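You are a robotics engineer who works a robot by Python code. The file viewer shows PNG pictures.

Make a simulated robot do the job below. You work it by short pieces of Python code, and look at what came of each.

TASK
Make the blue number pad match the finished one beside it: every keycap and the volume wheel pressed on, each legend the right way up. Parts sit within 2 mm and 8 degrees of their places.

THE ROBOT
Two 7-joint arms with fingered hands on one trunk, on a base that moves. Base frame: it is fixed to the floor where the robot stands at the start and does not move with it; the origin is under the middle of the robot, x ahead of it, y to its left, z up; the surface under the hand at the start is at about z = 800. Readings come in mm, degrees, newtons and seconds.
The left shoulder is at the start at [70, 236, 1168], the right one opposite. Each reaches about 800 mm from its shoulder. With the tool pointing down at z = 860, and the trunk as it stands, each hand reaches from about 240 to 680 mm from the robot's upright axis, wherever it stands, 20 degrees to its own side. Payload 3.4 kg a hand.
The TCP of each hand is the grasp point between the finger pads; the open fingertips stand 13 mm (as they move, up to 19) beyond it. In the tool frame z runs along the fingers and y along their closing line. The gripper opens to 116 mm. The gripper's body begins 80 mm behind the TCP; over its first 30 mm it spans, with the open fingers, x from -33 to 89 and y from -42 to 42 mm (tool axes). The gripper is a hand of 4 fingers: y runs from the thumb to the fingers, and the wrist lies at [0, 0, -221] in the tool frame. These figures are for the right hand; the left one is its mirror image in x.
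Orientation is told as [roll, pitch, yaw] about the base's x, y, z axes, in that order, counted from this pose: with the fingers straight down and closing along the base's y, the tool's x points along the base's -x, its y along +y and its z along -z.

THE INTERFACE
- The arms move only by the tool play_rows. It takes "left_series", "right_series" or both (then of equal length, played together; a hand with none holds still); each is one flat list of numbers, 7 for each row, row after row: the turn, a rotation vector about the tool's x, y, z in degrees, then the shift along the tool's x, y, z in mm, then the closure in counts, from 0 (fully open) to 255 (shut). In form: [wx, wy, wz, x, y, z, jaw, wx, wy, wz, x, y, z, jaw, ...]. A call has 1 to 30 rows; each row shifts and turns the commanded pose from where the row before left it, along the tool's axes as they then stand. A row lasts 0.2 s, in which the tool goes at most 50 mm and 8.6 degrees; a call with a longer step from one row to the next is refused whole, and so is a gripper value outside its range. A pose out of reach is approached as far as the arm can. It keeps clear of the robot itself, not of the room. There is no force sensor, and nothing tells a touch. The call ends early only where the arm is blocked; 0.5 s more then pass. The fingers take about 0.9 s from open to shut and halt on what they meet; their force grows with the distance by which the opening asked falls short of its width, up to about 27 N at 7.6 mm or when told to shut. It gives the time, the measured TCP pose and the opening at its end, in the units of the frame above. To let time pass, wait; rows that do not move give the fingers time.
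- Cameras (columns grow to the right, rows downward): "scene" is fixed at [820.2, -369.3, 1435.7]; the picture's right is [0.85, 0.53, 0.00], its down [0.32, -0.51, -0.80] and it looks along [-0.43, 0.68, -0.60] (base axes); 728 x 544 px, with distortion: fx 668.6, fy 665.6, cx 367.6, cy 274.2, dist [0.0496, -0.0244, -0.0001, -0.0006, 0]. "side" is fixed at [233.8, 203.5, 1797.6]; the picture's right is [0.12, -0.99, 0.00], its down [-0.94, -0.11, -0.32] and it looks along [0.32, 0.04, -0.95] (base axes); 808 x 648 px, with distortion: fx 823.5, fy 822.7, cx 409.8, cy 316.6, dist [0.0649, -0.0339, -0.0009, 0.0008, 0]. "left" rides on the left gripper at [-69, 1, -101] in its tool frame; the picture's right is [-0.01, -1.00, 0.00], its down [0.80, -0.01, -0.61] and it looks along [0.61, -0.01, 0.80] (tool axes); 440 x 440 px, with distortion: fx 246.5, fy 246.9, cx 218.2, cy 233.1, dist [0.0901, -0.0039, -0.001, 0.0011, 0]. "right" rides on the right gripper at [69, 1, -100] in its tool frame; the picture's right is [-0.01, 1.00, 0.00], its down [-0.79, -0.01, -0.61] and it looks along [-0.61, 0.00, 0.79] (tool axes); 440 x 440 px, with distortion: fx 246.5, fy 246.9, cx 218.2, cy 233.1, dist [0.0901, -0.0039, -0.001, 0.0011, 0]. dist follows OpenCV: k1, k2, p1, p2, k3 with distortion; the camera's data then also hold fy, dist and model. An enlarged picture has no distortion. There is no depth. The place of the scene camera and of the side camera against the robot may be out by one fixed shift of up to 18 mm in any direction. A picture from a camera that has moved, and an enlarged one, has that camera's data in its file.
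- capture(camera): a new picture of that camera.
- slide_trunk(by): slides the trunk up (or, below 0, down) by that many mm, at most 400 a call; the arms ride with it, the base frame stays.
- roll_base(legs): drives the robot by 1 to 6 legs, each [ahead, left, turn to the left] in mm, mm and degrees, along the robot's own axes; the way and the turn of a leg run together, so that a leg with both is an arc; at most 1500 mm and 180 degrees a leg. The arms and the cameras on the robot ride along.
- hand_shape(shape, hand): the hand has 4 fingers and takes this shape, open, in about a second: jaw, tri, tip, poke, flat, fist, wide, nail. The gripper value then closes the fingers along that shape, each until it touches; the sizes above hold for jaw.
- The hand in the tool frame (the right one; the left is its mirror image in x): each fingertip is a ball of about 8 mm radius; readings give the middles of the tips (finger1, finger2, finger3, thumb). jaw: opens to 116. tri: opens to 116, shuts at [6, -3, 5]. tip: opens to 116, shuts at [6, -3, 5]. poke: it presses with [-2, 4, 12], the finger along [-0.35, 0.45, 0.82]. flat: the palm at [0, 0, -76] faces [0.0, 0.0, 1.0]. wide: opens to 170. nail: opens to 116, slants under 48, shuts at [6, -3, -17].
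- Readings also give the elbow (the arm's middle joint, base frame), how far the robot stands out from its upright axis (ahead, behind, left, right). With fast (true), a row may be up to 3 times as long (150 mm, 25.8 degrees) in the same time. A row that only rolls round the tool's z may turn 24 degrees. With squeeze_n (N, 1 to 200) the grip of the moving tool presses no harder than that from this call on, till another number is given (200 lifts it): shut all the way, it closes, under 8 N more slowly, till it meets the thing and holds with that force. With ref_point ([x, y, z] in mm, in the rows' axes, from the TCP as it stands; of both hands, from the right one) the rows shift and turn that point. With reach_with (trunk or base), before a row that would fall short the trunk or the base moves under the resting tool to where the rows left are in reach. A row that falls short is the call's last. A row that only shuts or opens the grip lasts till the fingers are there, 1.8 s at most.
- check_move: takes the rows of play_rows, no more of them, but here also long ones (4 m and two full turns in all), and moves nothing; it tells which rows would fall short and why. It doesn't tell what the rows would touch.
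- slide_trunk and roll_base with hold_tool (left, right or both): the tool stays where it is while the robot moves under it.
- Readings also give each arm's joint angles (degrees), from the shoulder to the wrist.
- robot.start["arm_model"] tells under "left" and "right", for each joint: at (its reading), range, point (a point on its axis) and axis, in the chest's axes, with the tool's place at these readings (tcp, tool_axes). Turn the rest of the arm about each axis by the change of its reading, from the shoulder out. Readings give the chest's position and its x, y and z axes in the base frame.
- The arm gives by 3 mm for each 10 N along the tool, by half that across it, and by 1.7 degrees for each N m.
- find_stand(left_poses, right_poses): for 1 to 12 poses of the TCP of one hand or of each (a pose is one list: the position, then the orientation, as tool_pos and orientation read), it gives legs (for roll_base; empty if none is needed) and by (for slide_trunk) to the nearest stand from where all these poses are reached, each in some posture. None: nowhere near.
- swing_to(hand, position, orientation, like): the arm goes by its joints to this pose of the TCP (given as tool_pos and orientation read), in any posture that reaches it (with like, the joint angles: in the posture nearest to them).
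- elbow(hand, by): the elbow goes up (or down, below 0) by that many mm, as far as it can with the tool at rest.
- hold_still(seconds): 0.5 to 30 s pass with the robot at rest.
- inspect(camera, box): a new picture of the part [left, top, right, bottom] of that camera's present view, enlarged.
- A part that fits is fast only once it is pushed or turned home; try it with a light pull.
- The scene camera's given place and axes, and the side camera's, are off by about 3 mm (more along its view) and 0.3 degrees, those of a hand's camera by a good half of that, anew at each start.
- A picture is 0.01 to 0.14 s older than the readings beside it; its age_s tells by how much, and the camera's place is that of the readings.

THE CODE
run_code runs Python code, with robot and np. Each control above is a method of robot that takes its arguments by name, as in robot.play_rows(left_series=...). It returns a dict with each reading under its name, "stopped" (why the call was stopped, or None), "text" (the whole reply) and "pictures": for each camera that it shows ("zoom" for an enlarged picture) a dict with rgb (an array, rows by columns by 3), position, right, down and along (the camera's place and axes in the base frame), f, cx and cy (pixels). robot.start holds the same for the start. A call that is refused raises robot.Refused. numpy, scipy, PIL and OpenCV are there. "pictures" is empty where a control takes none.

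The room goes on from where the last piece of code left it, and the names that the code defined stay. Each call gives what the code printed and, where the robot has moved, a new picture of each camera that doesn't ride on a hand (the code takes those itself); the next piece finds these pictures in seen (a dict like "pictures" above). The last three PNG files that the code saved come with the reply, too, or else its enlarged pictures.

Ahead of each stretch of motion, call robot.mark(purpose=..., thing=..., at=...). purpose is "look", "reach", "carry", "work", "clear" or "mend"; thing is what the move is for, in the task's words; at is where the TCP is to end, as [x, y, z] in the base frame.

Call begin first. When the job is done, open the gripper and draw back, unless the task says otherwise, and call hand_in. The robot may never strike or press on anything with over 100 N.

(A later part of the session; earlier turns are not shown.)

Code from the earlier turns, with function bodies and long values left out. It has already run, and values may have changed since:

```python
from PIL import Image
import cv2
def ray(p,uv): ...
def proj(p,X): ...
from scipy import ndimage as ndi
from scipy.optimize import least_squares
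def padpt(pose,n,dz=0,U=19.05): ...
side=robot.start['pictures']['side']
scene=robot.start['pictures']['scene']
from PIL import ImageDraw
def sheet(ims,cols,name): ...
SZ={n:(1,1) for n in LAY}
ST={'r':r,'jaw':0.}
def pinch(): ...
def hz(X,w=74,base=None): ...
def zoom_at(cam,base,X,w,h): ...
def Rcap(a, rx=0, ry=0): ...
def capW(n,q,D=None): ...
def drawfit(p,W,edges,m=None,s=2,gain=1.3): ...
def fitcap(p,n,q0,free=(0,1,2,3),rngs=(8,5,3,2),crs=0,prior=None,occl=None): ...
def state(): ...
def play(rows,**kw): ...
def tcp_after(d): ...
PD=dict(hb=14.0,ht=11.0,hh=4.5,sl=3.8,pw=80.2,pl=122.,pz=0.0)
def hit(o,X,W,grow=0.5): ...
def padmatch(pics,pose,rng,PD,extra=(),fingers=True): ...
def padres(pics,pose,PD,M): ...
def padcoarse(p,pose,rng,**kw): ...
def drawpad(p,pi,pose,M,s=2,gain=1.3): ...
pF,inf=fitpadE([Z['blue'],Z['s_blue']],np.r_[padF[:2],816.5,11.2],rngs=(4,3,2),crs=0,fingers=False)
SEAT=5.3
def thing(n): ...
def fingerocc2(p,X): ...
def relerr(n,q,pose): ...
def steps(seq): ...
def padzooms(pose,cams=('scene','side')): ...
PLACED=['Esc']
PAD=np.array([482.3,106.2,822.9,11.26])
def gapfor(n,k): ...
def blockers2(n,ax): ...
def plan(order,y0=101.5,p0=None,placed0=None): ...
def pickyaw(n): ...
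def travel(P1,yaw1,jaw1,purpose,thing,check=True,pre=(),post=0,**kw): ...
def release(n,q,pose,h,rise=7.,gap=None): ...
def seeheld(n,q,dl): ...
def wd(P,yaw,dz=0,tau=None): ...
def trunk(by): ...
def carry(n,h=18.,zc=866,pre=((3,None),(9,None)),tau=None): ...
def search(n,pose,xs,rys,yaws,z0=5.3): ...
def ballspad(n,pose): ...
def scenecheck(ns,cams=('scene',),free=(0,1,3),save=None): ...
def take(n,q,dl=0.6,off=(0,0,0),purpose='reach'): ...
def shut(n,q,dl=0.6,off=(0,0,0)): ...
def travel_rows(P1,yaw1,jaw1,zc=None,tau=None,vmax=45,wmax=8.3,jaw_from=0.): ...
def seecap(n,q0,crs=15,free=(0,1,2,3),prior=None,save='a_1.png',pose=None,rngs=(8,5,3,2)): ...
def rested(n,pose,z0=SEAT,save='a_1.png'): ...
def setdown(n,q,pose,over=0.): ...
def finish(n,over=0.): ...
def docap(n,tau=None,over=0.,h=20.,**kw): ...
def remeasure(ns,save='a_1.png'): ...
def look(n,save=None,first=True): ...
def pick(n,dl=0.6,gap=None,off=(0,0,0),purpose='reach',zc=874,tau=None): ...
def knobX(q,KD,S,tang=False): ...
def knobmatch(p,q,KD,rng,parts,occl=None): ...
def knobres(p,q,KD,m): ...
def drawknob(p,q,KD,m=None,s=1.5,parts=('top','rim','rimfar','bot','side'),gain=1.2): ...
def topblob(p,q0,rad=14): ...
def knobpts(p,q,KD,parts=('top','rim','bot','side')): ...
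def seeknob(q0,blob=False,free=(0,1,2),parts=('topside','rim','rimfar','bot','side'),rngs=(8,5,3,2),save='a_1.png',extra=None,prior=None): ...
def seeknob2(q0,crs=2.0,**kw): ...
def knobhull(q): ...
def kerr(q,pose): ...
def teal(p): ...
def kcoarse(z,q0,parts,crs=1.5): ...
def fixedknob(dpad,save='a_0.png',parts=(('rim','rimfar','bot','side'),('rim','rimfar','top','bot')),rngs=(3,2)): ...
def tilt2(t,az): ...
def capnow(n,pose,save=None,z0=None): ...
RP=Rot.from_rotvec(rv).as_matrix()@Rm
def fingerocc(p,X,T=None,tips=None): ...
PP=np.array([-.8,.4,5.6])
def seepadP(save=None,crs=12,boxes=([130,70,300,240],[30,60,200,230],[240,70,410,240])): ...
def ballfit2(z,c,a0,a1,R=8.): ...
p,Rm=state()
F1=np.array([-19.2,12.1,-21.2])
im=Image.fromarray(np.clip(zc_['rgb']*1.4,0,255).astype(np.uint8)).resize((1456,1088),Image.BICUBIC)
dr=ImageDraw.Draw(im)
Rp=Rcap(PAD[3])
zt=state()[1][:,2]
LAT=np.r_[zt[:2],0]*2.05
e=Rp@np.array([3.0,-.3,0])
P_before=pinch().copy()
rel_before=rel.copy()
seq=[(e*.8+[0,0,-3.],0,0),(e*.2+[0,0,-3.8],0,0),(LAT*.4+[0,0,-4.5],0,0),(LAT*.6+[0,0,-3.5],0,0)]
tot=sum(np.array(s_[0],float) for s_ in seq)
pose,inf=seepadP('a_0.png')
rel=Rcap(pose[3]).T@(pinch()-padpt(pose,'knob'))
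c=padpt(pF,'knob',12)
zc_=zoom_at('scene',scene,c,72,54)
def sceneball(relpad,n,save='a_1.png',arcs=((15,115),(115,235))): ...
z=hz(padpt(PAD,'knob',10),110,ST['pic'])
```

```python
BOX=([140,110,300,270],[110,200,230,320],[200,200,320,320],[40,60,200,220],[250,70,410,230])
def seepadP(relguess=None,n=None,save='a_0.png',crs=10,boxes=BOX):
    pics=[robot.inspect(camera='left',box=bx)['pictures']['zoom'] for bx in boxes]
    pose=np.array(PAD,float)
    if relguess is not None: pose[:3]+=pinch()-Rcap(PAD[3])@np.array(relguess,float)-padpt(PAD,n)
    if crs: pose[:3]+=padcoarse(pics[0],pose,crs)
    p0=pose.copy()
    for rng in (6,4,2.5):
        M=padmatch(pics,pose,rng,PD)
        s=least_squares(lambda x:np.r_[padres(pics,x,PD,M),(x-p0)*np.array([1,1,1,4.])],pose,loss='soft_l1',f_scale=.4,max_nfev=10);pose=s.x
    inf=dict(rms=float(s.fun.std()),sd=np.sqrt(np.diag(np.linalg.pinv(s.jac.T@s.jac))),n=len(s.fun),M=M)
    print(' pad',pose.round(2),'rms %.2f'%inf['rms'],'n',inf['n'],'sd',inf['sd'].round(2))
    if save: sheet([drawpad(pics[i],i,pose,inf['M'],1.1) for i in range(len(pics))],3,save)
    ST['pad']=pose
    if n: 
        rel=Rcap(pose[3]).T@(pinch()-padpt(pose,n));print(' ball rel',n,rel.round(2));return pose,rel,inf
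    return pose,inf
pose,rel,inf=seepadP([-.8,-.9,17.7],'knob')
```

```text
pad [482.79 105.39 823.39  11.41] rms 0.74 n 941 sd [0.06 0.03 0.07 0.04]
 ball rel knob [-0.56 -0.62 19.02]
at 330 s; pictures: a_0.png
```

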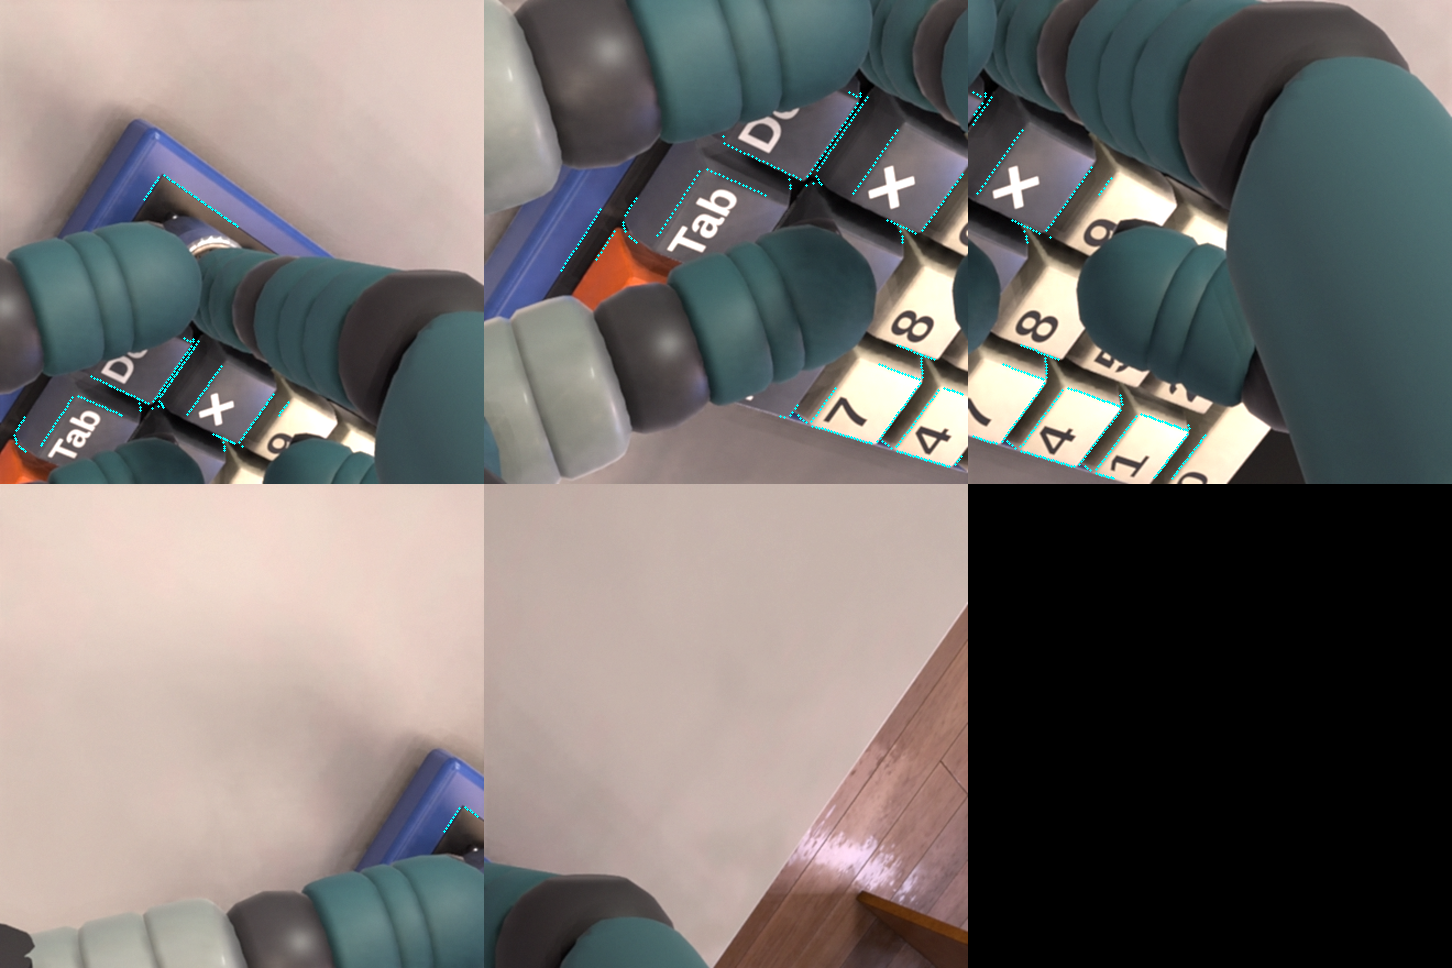

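```python
HB=np.array([.5,0,0.]);ZC=SEAT+8.7
def slotrel(a,b): return Rp.T@(padpt(PAD,b)-padpt(PAD,a))
cur=np.array([-.2,-.45,11.2])
dl=slotrel('knob','-')+np.r_[HB[:2]-cur[:2],0]
seq=[([0,0,7.],0,0),([0,0,5.],0,0),(Rp@dl*.75+[0,0,0],0,0),(Rp@dl*.25+[0,0,ZC+4-23.2],0,0)]
robot.mark(purpose='reach',thing=thing('-'),at=[float(v) for v in padpt(PAD,'-',ZC+4)-RP@PP])
play(steps(seq));print(ST['r']['left_fingertips'])
pose,rel,inf=seepadP([.5,0,18],'-');sceneball(rel-[.5,0,1.4],'-')
```

```text
t 331.8 pinch [518.73  82.67 839.82] read [517.4  81.8 841.8] ori [-22.53  -8.24 -37.56] gap 0.0 q [  51   48  -80  117 -112   63  -48] 
[[-19.5, 12.1, -20.7], [19.2, 12.1, -21.8], [19.1, -12.2, -21.3], [-0.7, -1.0, 6.3]]
 pad [483.85 106.   822.41  11.39] rms 0.55 n 997 sd [0.03 0.02 0.04 0.02]
 ball rel - [ 1.02 -1.18 17.41]
 scene ball [ 0.55 -1.94 16.01] res 0.11
 scene ball [ 0.41 -1.59 16.01] res 0.12
at 332 s; pictures: scene, side, a_0.png, a_1.png
```

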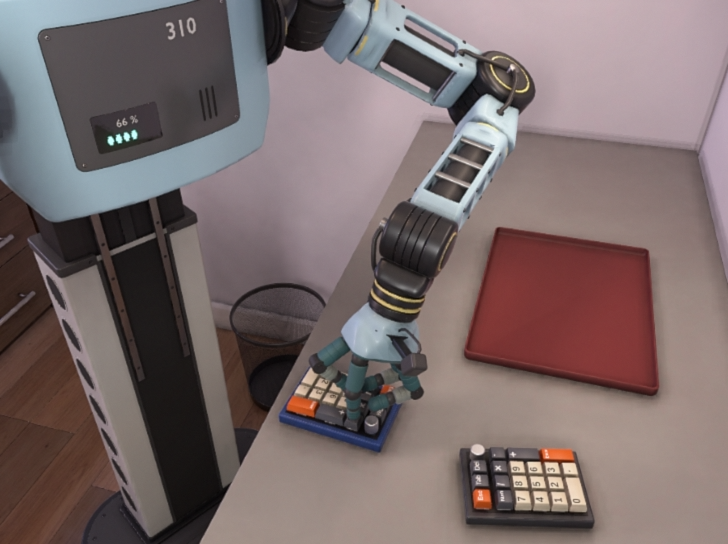

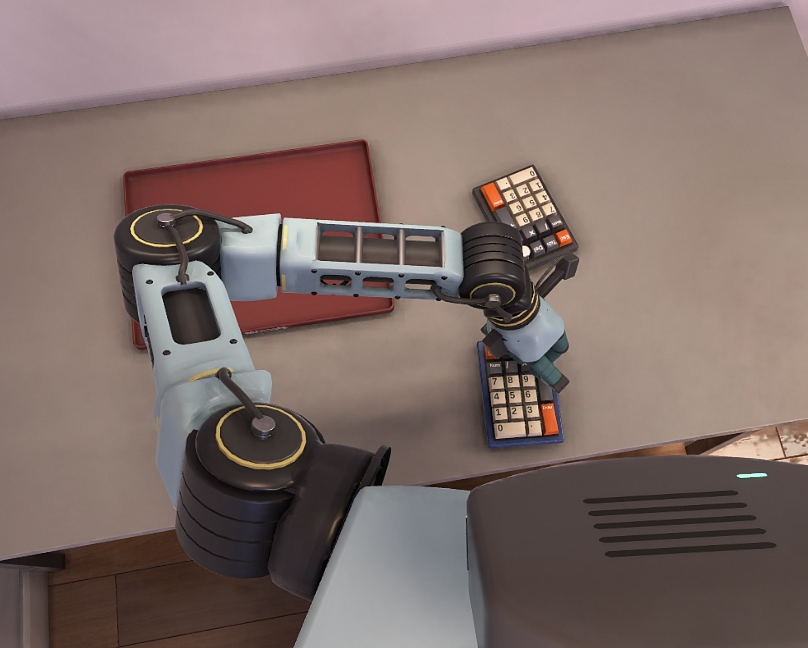

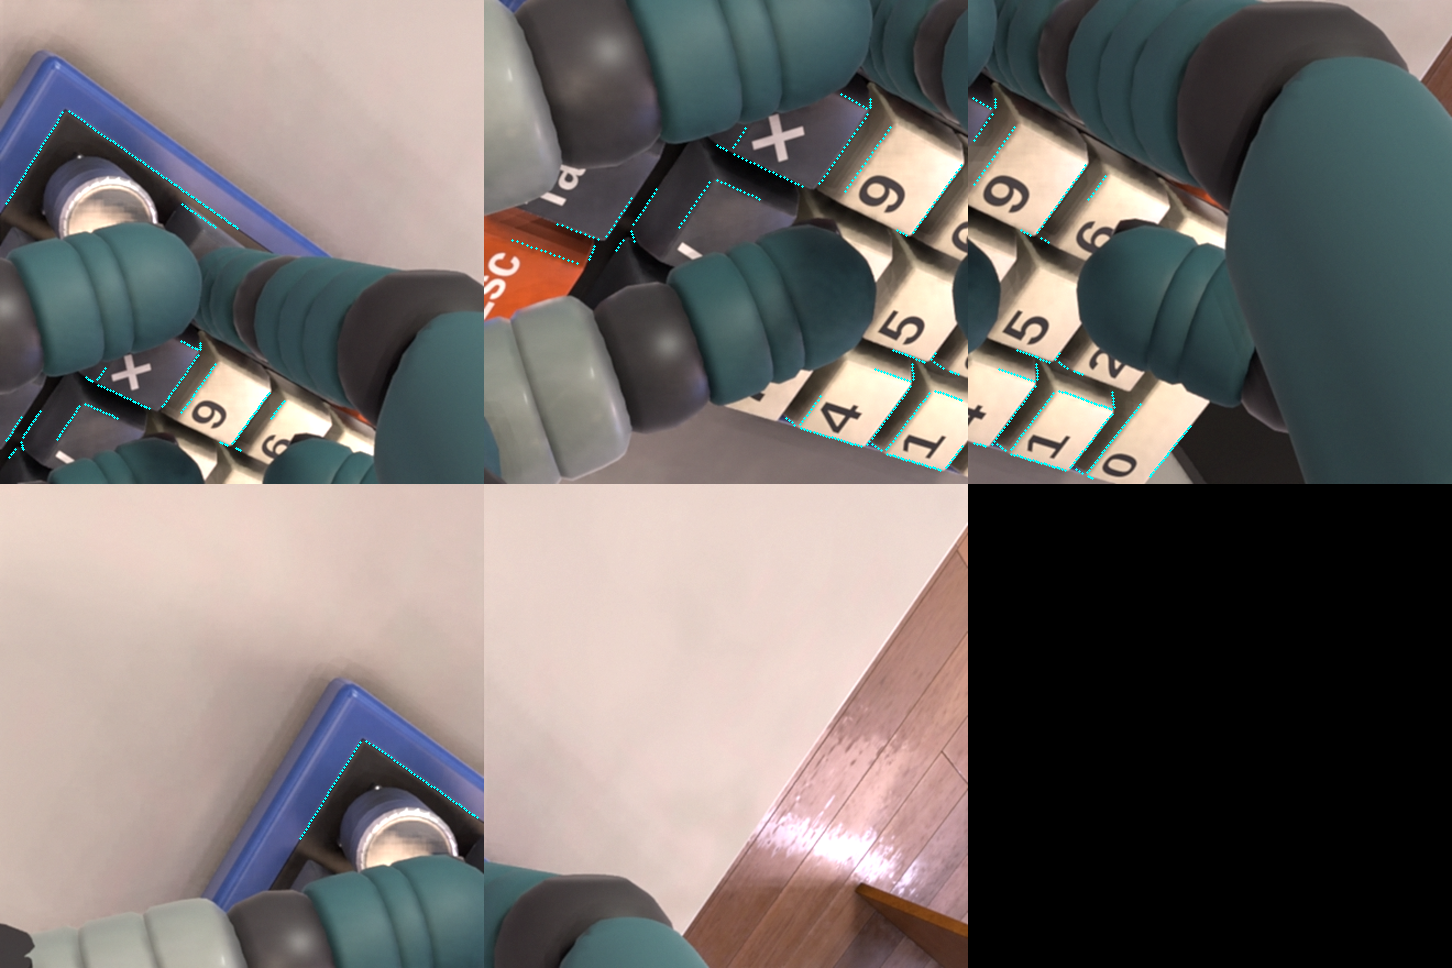

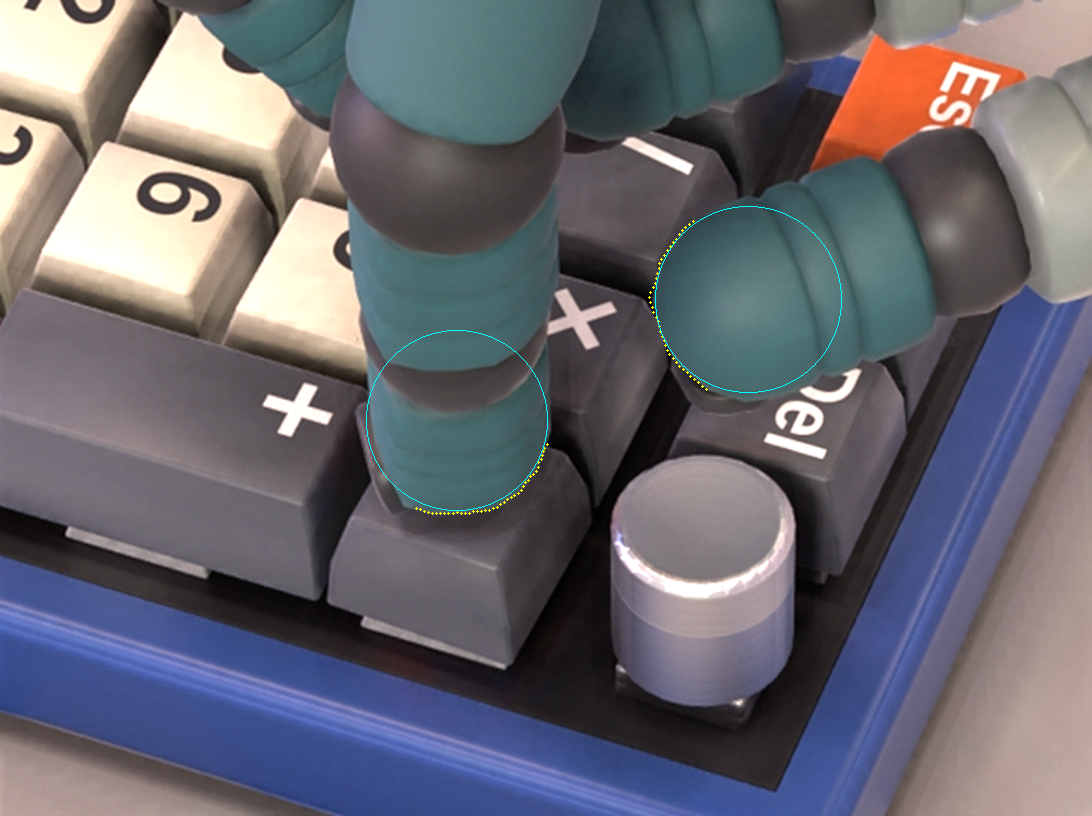

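```python
HB=np.array([1.3,.4,0]);ZP=9.0
e=np.r_[HB[:2]-rel[:2],0];relb=rel.copy()
seq=[(Rp@e+[0,0,-1.4],0,0),([0,0,-3.5],0,0),([0,0,ZP-rel[2]+4.9],0,0)]
robot.mark(purpose='work',thing=thing('-'),at=[float(v) for v in padpt(PAD,'-',ZC)-RP@PP])
play(steps(seq));print(ST['r']['left_fingertips'])
pose,rel,inf=seepadP([1.3,.4,13.5],'-',save=None);sceneball(rel-[.8,0,2],'-')
```

```text
t 332.6 pinch [518.03  84.17 837.17] read [517.1  82.9 838.1] ori [-22.82  -8.53 -37.73] gap 0.0 q [  50   48  -80  117 -112   62  -49] 
[[-19.5, 12.1, -20.7], [19.2, 12.1, -21.8], [19.1, -12.2, -21.3], [-0.7, -1.0, 6.3]]
 pad [483.44 106.52 823.13  11.22] rms 0.52 n 978 sd [0.03 0.02 0.04 0.02]
 ball rel - [ 1.   -0.08 14.04]
 scene ball [-0.09 -0.64 12.04] res 0.11
 scene ball [ 0.08  0.06 12.04] res 0.13
at 333 s; pictures: scene, side, a_1.png
```

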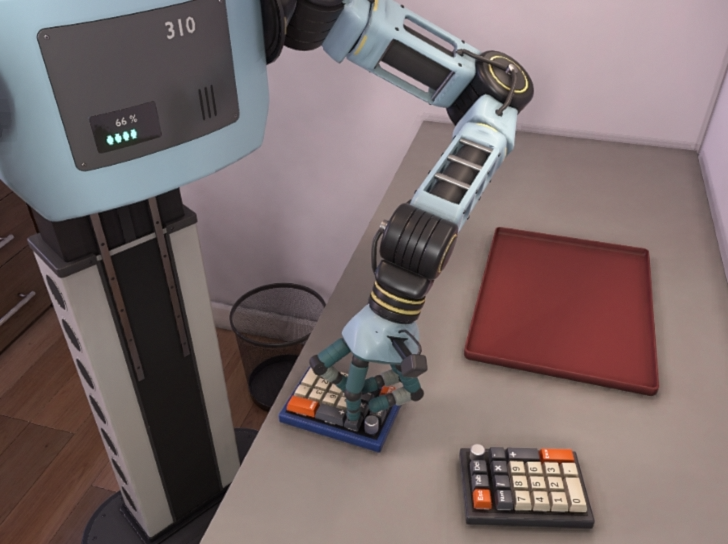

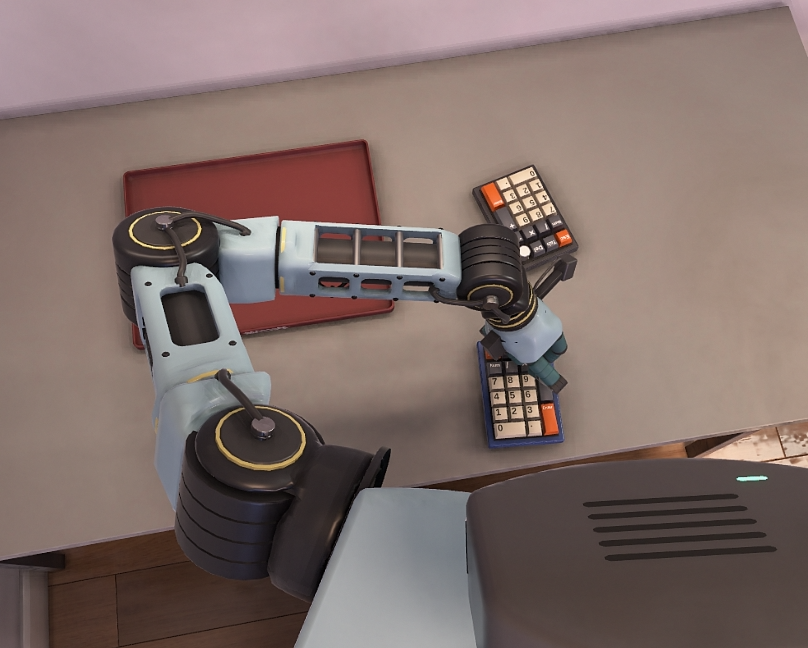

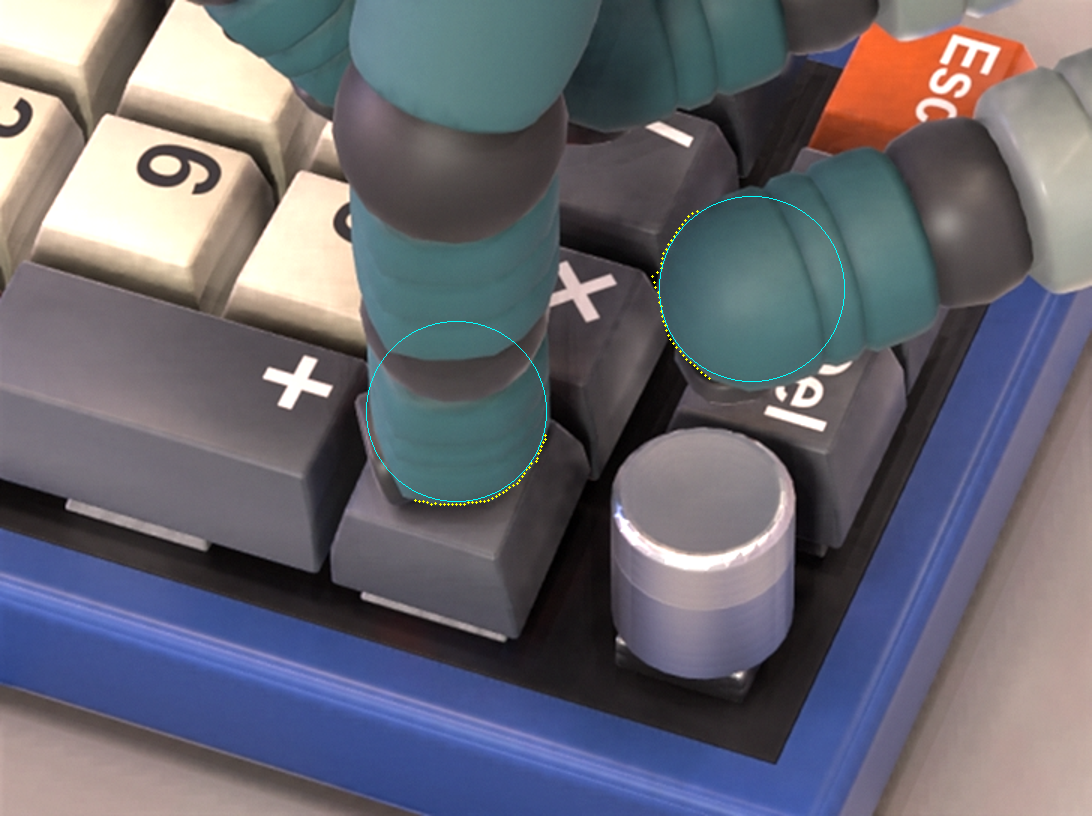

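```python
PRESSED=['knob','-'];LOG={};ZH=17.6;ST['at']='-';ST['relcmd']=np.r_[rel[:2]+[.2,.3],ZP];ZIMS={}
def pressnext(n,off=(0,0)):
    a=ST['at'];cur=ST['relcmd'];tgt=HB[:2]+np.array(off)
    dl=Rp@(slotrel(a,n)+np.r_[tgt-cur[:2],0]);up=19.6-cur[2]
    if np.linalg.norm(dl)<25: seq=[([0,0,up-3],0,0),(dl*.2+[0,0,3],0,0),(dl*.8+[0,0,ZH-19.6],0,0)]
    else: seq=[([0,0,up-3],0,0),(dl*.15+[0,0,3],0,0),(dl*.55,0,0),(dl*.3+[0,0,ZH-19.6],0,0)]
    robot.mark(purpose='reach',thing=thing(n),at=[float(v) for v in padpt(PAD,n,ZH)-RP@PP])
    r=play(steps(seq));ST['at']=n;ST['relcmd']=np.r_[tgt,ZH];assert not r['stopped']
    return presshere(n,tgt)
def presshere(n,tgt):
    pose,rel,inf=seepadP(np.r_[tgt,ZH],n,save=None)
    assert inf['rms']<.95 and inf['n']>300 and np.abs(rel[:2]-tgt).max()<3 and 15.3<rel[2]<20.5 and np.abs(pose-PAD)[:3].max()<3.5,'odd hover'
    e=np.r_[tgt-rel[:2],0];e*=np.abs(e).max()>.35;dz=ZP-rel[2];h=rel.copy()
    seq=[(Rp@e+[0,0,min(15.8-rel[2],0)],0,0)];rest=dz-seq[0][0][2];seq+=[([0,0,rest*.55],0,0),([0,0,rest*.45],0,0)]
    robot.mark(purpose='work',thing=thing(n),at=[float(v) for v in padpt(PAD,n,ZC)-RP@PP])
    r=play(steps(seq));ST['relcmd']=np.r_[rel[:2]+e[:2],ZP]
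    pose,rel,inf=seepadP(np.r_[tgt,14.],n,save=None,crs=6)
    z=zoom_at('scene',scene,padpt(pF,n,5),56,42);ZIMS[n]=Image.fromarray(np.clip(z['rgb']*1.3,0,255).astype(np.uint8)).resize((546,408),Image.BICUBIC)
    LOG[n]=(h,rel);PRESSED.append(n)
    assert not r['stopped'] and np.abs(rel[:2]-tgt).max()<1.7 and 13<rel[2]<15,'odd press'
def presslist(ns):
    try:
        for n in ns: print('==',n);pressnext(n,(0,.6) if n=='Del' else (0,0))
    finally:
        im=[ZIMS[n] for n in ns if n in ZIMS]
        if im: sheet(im,2 if len(im)<5 else 3,'a_0.png')
presslist(['+','Enter','.','3'])
```

```text
== +
t 334.0 pinch [490.01  77.92 841.62] read [488.1  76.4 842.4] ori [-22.49  -8.33 -37.65] gap 0.0 q [  49   47  -82  122 -116   63  -43] 
 pad [484.09 105.8  823.27  11.28] rms 0.80 n 1246 sd [0.02 0.01 0.04 0.02]
 ball rel + [ 0.35  0.08 18.34]
t 334.9 pinch [491.54  77.54 837.56] read [490.1  76.9 837.3] ori [-22.81  -8.54 -37.63] gap 0.0 q [  49   47  -82  121 -116   62  -44] 
 pad [483.34 105.11 823.99  11.31] rms 0.76 n 1248 sd [0.02 0.02 0.03 0.02]
 ball rel + [ 2.63 -0.07 13.57]
== Enter
t 341.4 pinch [453.48  71.91 841.89] read [452.1  70.4 842.7] ori [-22.56  -8.31 -37.61] gap 0.0 q [  47   46  -83  127 -122   64  -36] 
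 pad [483.04 106.28 823.74  11.15] rms 0.92 n 1361 sd [0.03 0.01 0.05 0.03]
 ball rel Enter [ 2.46  0.57 18.15]
t 342.2 pinch [451.68  70.94 836.24] read [450.9  70.2 838. ] ori [-22.82  -8.56 -37.65] gap 0.0 q [  46   46  -84  126 -123   64  -36] 
 pad [483.46 105.76 823.8   11.08] rms 1.07 n 1305 sd [0.03 0.02 0.08 0.04]
 ball rel Enter [ 0.22  0.51 12.44]
Traceback (most recent call last):
  File "code120", line 27, in <module>
    presslist(['+','Enter','.','3'])
    ~~~~~~~~~^^^^^^^^^^^^^^^^^^^^^^^
  File "code120", line 23, in presslist
    for n in ns: print('==',n);pressnext(n,(0,.6) if n=='Del' else (0,0))
                               ~~~~~~~~~^^^^^^^^^^^^^^^^^^^^^^^^^^^^^^^^^
  File "code120", line 9, in pressnext
    return presshere(n,tgt)
  File "code120", line 20, in presshere
    assert not r['stopped'] and np.abs(rel[:2]-tgt).max()<1.7 and 13<rel[2]<15,'odd press'
           ^^^^^^^^^^^^^^^^^^^^^^^^^^^^^^^^^^^^^^^^^^^^^^^^^^^^^^^^^^^^^^^^^^^
AssertionError: odd press
at 348 s; pictures: scene, side, a_0.png
```

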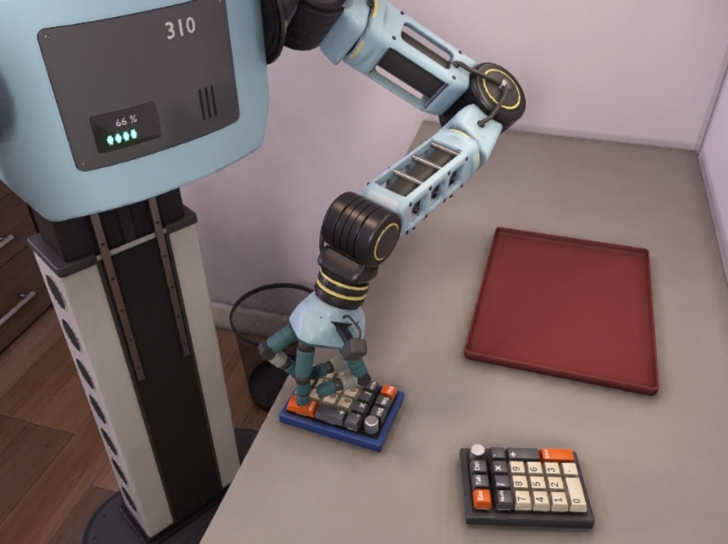

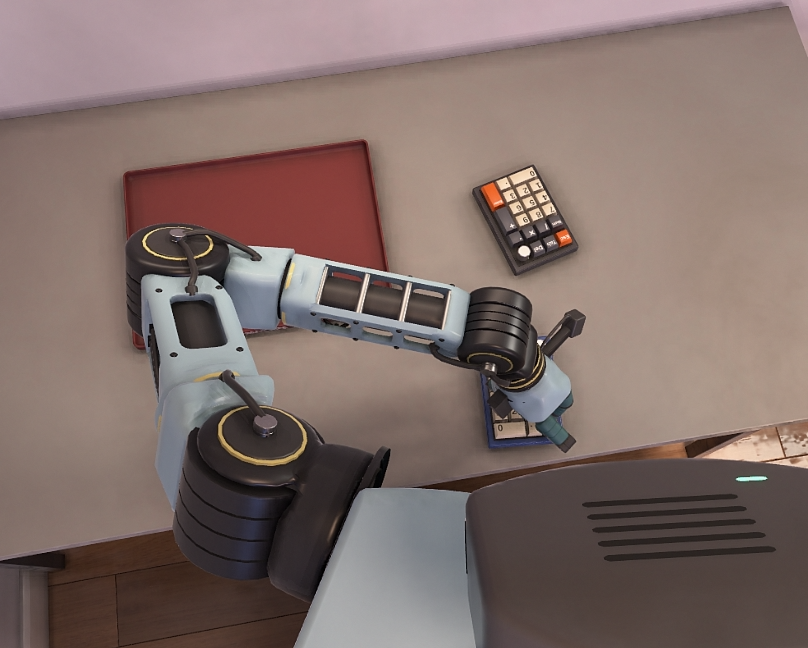

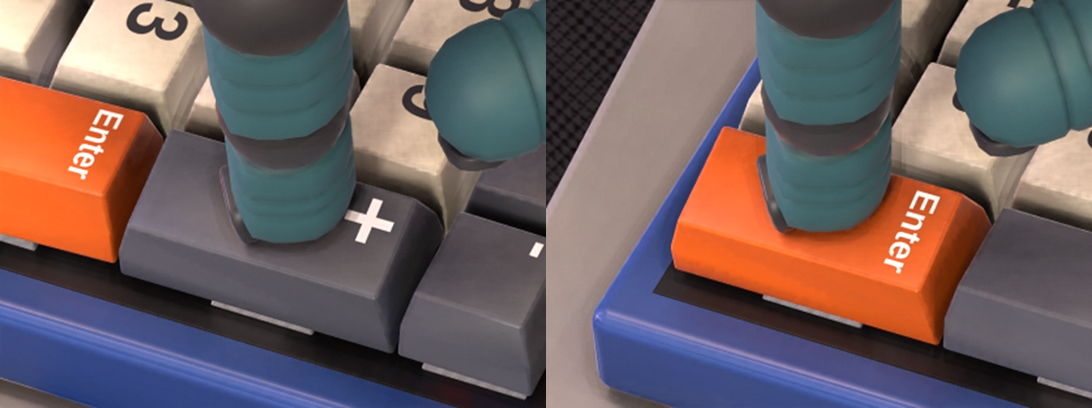

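```python
def gonext(n,off=(0,0)):
    a=ST['at'];cur=ST['relcmd'];tgt=HB[:2]+np.array(off)
    dl=Rp@(slotrel(a,n)+np.r_[tgt-cur[:2],0]);up=19.6-cur[2]
    if np.linalg.norm(dl)<25: seq=[([0,0,up-3],0,0),(dl*.2+[0,0,3],0,0),(dl*.8+[0,0,ZH-19.6],0,0)]
    else: seq=[([0,0,up-3],0,0),(dl*.15+[0,0,3],0,0),(dl*.55,0,0),(dl*.3+[0,0,ZH-19.6],0,0)]
    robot.mark(purpose='reach',thing=thing(n),at=[float(v) for v in padpt(PAD,n,ZH)-RP@PP])
    r=play(steps(seq));ST['at']=n;ST['relcmd']=np.r_[tgt,ZH];assert not r['stopped'];return tgt
tgt=gonext('.')
pose,rel,inf=seepadP(np.r_[tgt,ZH],'.',save='a_0.png');sceneball(rel-[.8,0,2],'.')
scenecheck(['-','+','Enter','x','Del'],free=(0,1,3))
```

```text
t 348.8 pinch [437.82  86.19 838.49] read [436.7  87.3 840. ] ori [-22.69  -8.3  -37.64] gap 0.0 q [  45   49  -84  131 -125   64  -35] 
 pad [483.14 104.51 822.31  11.18] rms 0.84 n 2085 sd [0.02 0.01 0.06 0.03]
 ball rel . [-0.39  0.34 16.18]
 scene ball [-1.04  0.27 14.18] res 0.10
 scene ball [-1.03  0.63 14.18] res 0.11
- [('scene', [0.09, 0.07, 5.3], np.float64(-1.14), 0.56, 158)]
+ [('scene', [0.1, 0.09, 5.3], np.float64(-0.08), 0.3, 227)]
Enter [('scene', [0.45, 0.17, 5.3], np.float64(-0.31), 0.41, 225)]
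x [('scene', [0.46, -0.07, 5.3], np.float64(0.08), 0.4, 125)]
Del [('scene', [0.34, 0.27, 5.3], np.float64(-0.07), 0.55, 137)]
at 349 s; pictures: scene, side, a_0.png, a_1.png
```

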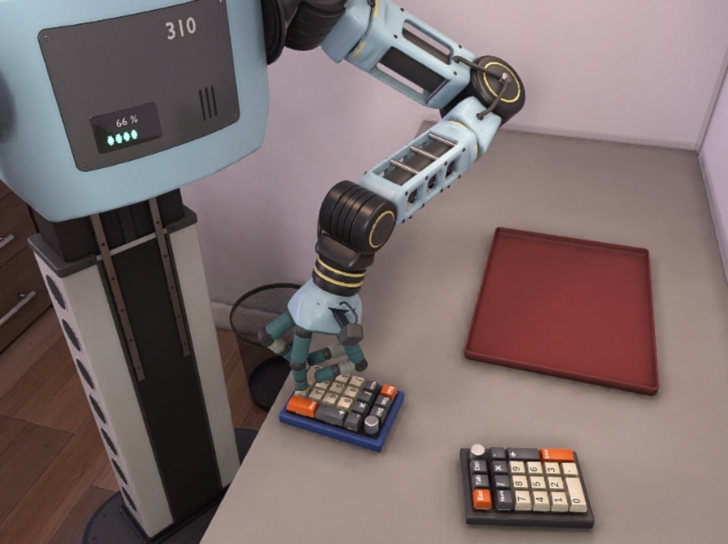

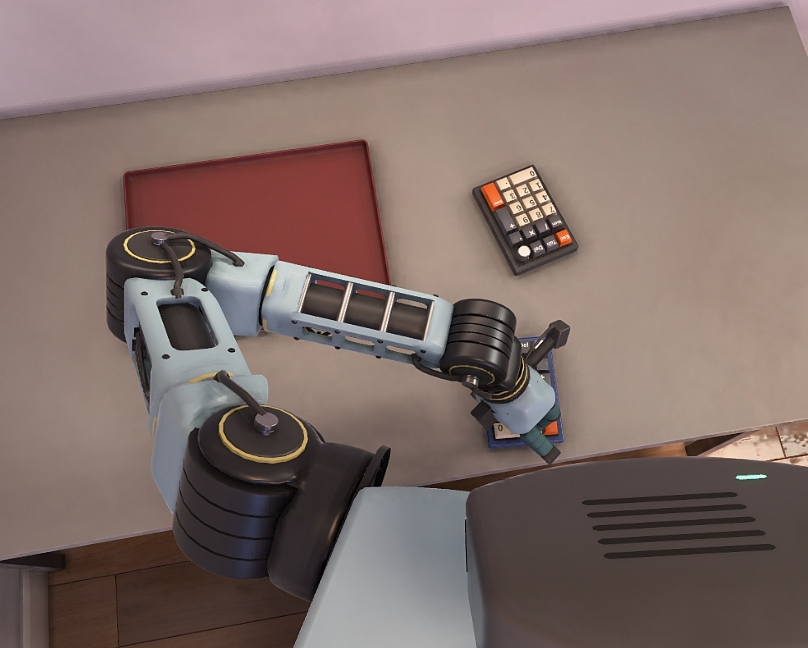

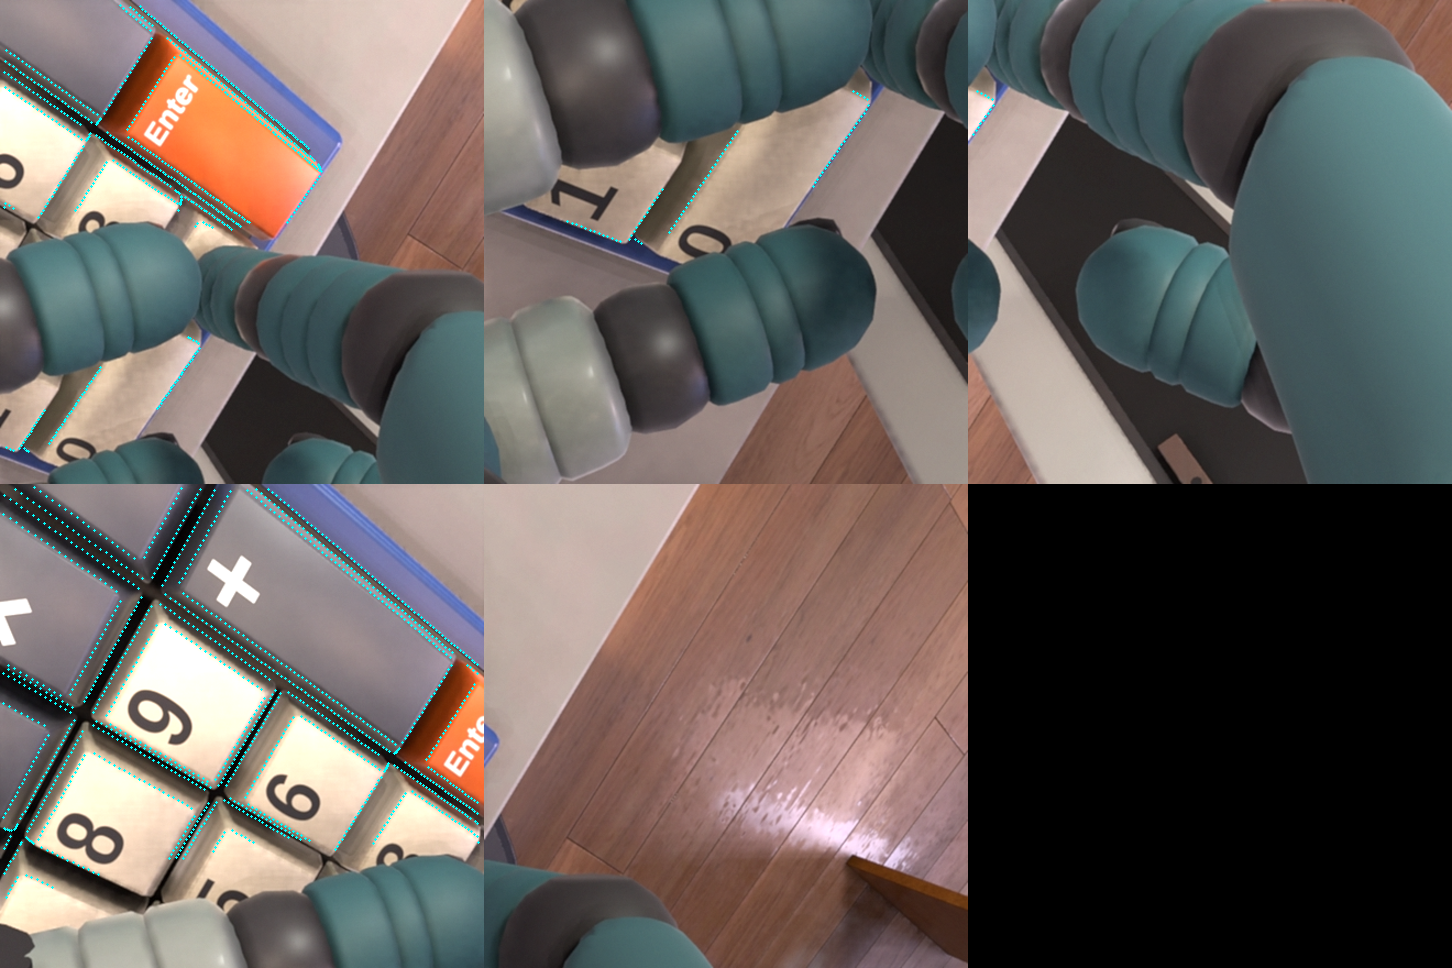

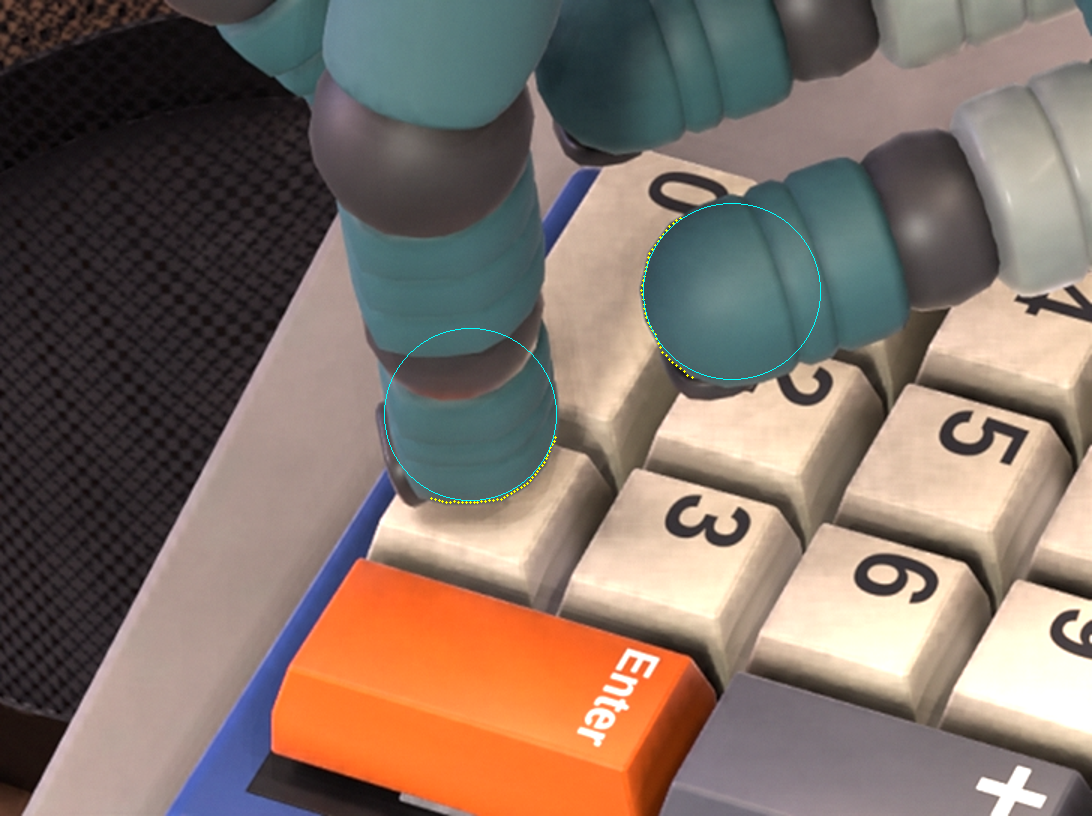

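```python
def capfit2(n,cam,pose,free=(0,1,3),w=None):
    q0=np.r_[padpt(pose,n,SEAT),pose[3]];big=n in SZ and SZ[n]!=(1,1)
    others=[capW(m,np.r_[padpt(pose,m,SEAT),pose[3]]) for m in PLACED if m!=n and m!='knob']
    V=np.array([[i*7.8,j*7.8,z] for z in (-14.8,-7,0) for i,j in ((1,1),(-1,1),(-1,-1),(1,-1))],float);others.append(V@Rcap(pose[3]).T+padpt(pose,'knob',10.5))
    def occ(p,X):
        m=fingerocc(p,X) if cam=='left' else np.zeros(len(X),bool)
        for W in others:
            if np.linalg.norm(W.mean(0)-X.mean(0))<50: m|=hit(p['position'],X,W,.4)
        return m
    if cam=='left': z=hz(q0[:3]-[0,0,4],120 if big else 80,ST['pic'])
    elif cam=='scene': z=zoom_at('scene',scene,q0[:3]-[0,0,4],*((60,45) if big else (44,33)))
    else: z=zoom_at('side',side,q0[:3]-[0,0,4],*((60,48) if big else (45,36)))
    q,inf=fitcap(z,n,q0,free=free,prior=np.array([.1,.1,.1,.02,.05,.05]),occl=occ,rngs=(8,5,3,2))
    d,db,ey=relerr(n,q,pose);print(n,cam,'top',d.round(2),'yaw %.2f'%ey,'tilt',q[4:].round(1),'rms %.2f'%inf['rms'],inf['n'])
    return drawfit(z,capW(n,q),inf['E'],inf['m'],1.0),q,inf
ims=[]
for n in ('-','+','Enter','x','9','6'):
    capfit2(n,'left',pose);capfit2(n,'scene',pF);ims.append(capfit2(n,'scene',pF,free=(0,1,3,4,5))[0])
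sheet(ims[:4],2,'a_0.png')
drawfit(*(lambda z:(z,capW('-',np.r_[padpt(pose,'-',SEAT),pose[3]]),[],None,2.5))(hz(padpt(pose,'-',0),130,ST['pic']))).save('a_1.png')
```

```text
- left top [-0.1   0.03  5.3 ] yaw -0.84 tilt [0. 0.] rms 0.83 187
- scene top [0.14 0.01 5.3 ] yaw -1.02 tilt [0. 0.] rms 0.53 158
- scene top [0.14 0.07 5.3 ] yaw -0.86 tilt [-0.8  0. ] rms 0.49 158
+ left top [-0.    0.01  5.3 ] yaw 0.12 tilt [0. 0.] rms 0.69 297
+ scene top [0.2  0.02 5.3 ] yaw -0.08 tilt [0. 0.] rms 0.40 226
+ scene top [0.17 0.04 5.3 ] yaw -0.35 tilt [-0.2 -0.4] rms 0.36 226
Enter left top [ 0.16 -0.08  5.3 ] yaw 0.01 tilt [0. 0.] rms 0.62 254
Enter scene top [0.5  0.14 5.3 ] yaw -0.36 tilt [0. 0.] rms 0.56 224
Enter scene top [0.47 0.2  5.3 ] yaw -0.58 tilt [-0.9 -0.3] rms 0.52 224
x left top [ 0.22 -0.04  5.3 ] yaw 0.06 tilt [0. 0.] rms 0.95 192
x scene top [ 0.52 -0.1   5.3 ] yaw 0.02 tilt [0. 0.] rms 0.58 125
x scene top [ 0.52 -0.07  5.3 ] yaw 0.16 tilt [-0.4  0. ] rms 0.58 125
9 left top [0.05 0.11 5.3 ] yaw -0.50 tilt [0. 0.] rms 0.86 192
9 scene top [0.35 0.02 5.3 ] yaw -0.63 tilt [0. 0.] rms 0.53 96
9 scene top [0.36 0.05 5.3 ] yaw -0.53 tilt [-0.3  0.1] rms 0.51 96
6 left top [-0.03  0.02  5.3 ] yaw 0.11 tilt [0. 0.] rms 0.90 163
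6 scene top [0.29 0.17 5.3 ] yaw 0.43 tilt [0. 0.] rms 0.56 96
6 scene top [0.29 0.2  5.3 ] yaw 0.47 tilt [-0.3 -0.1] rms 0.55 96
at 349 s; pictures: a_0.png, a_1.png
```

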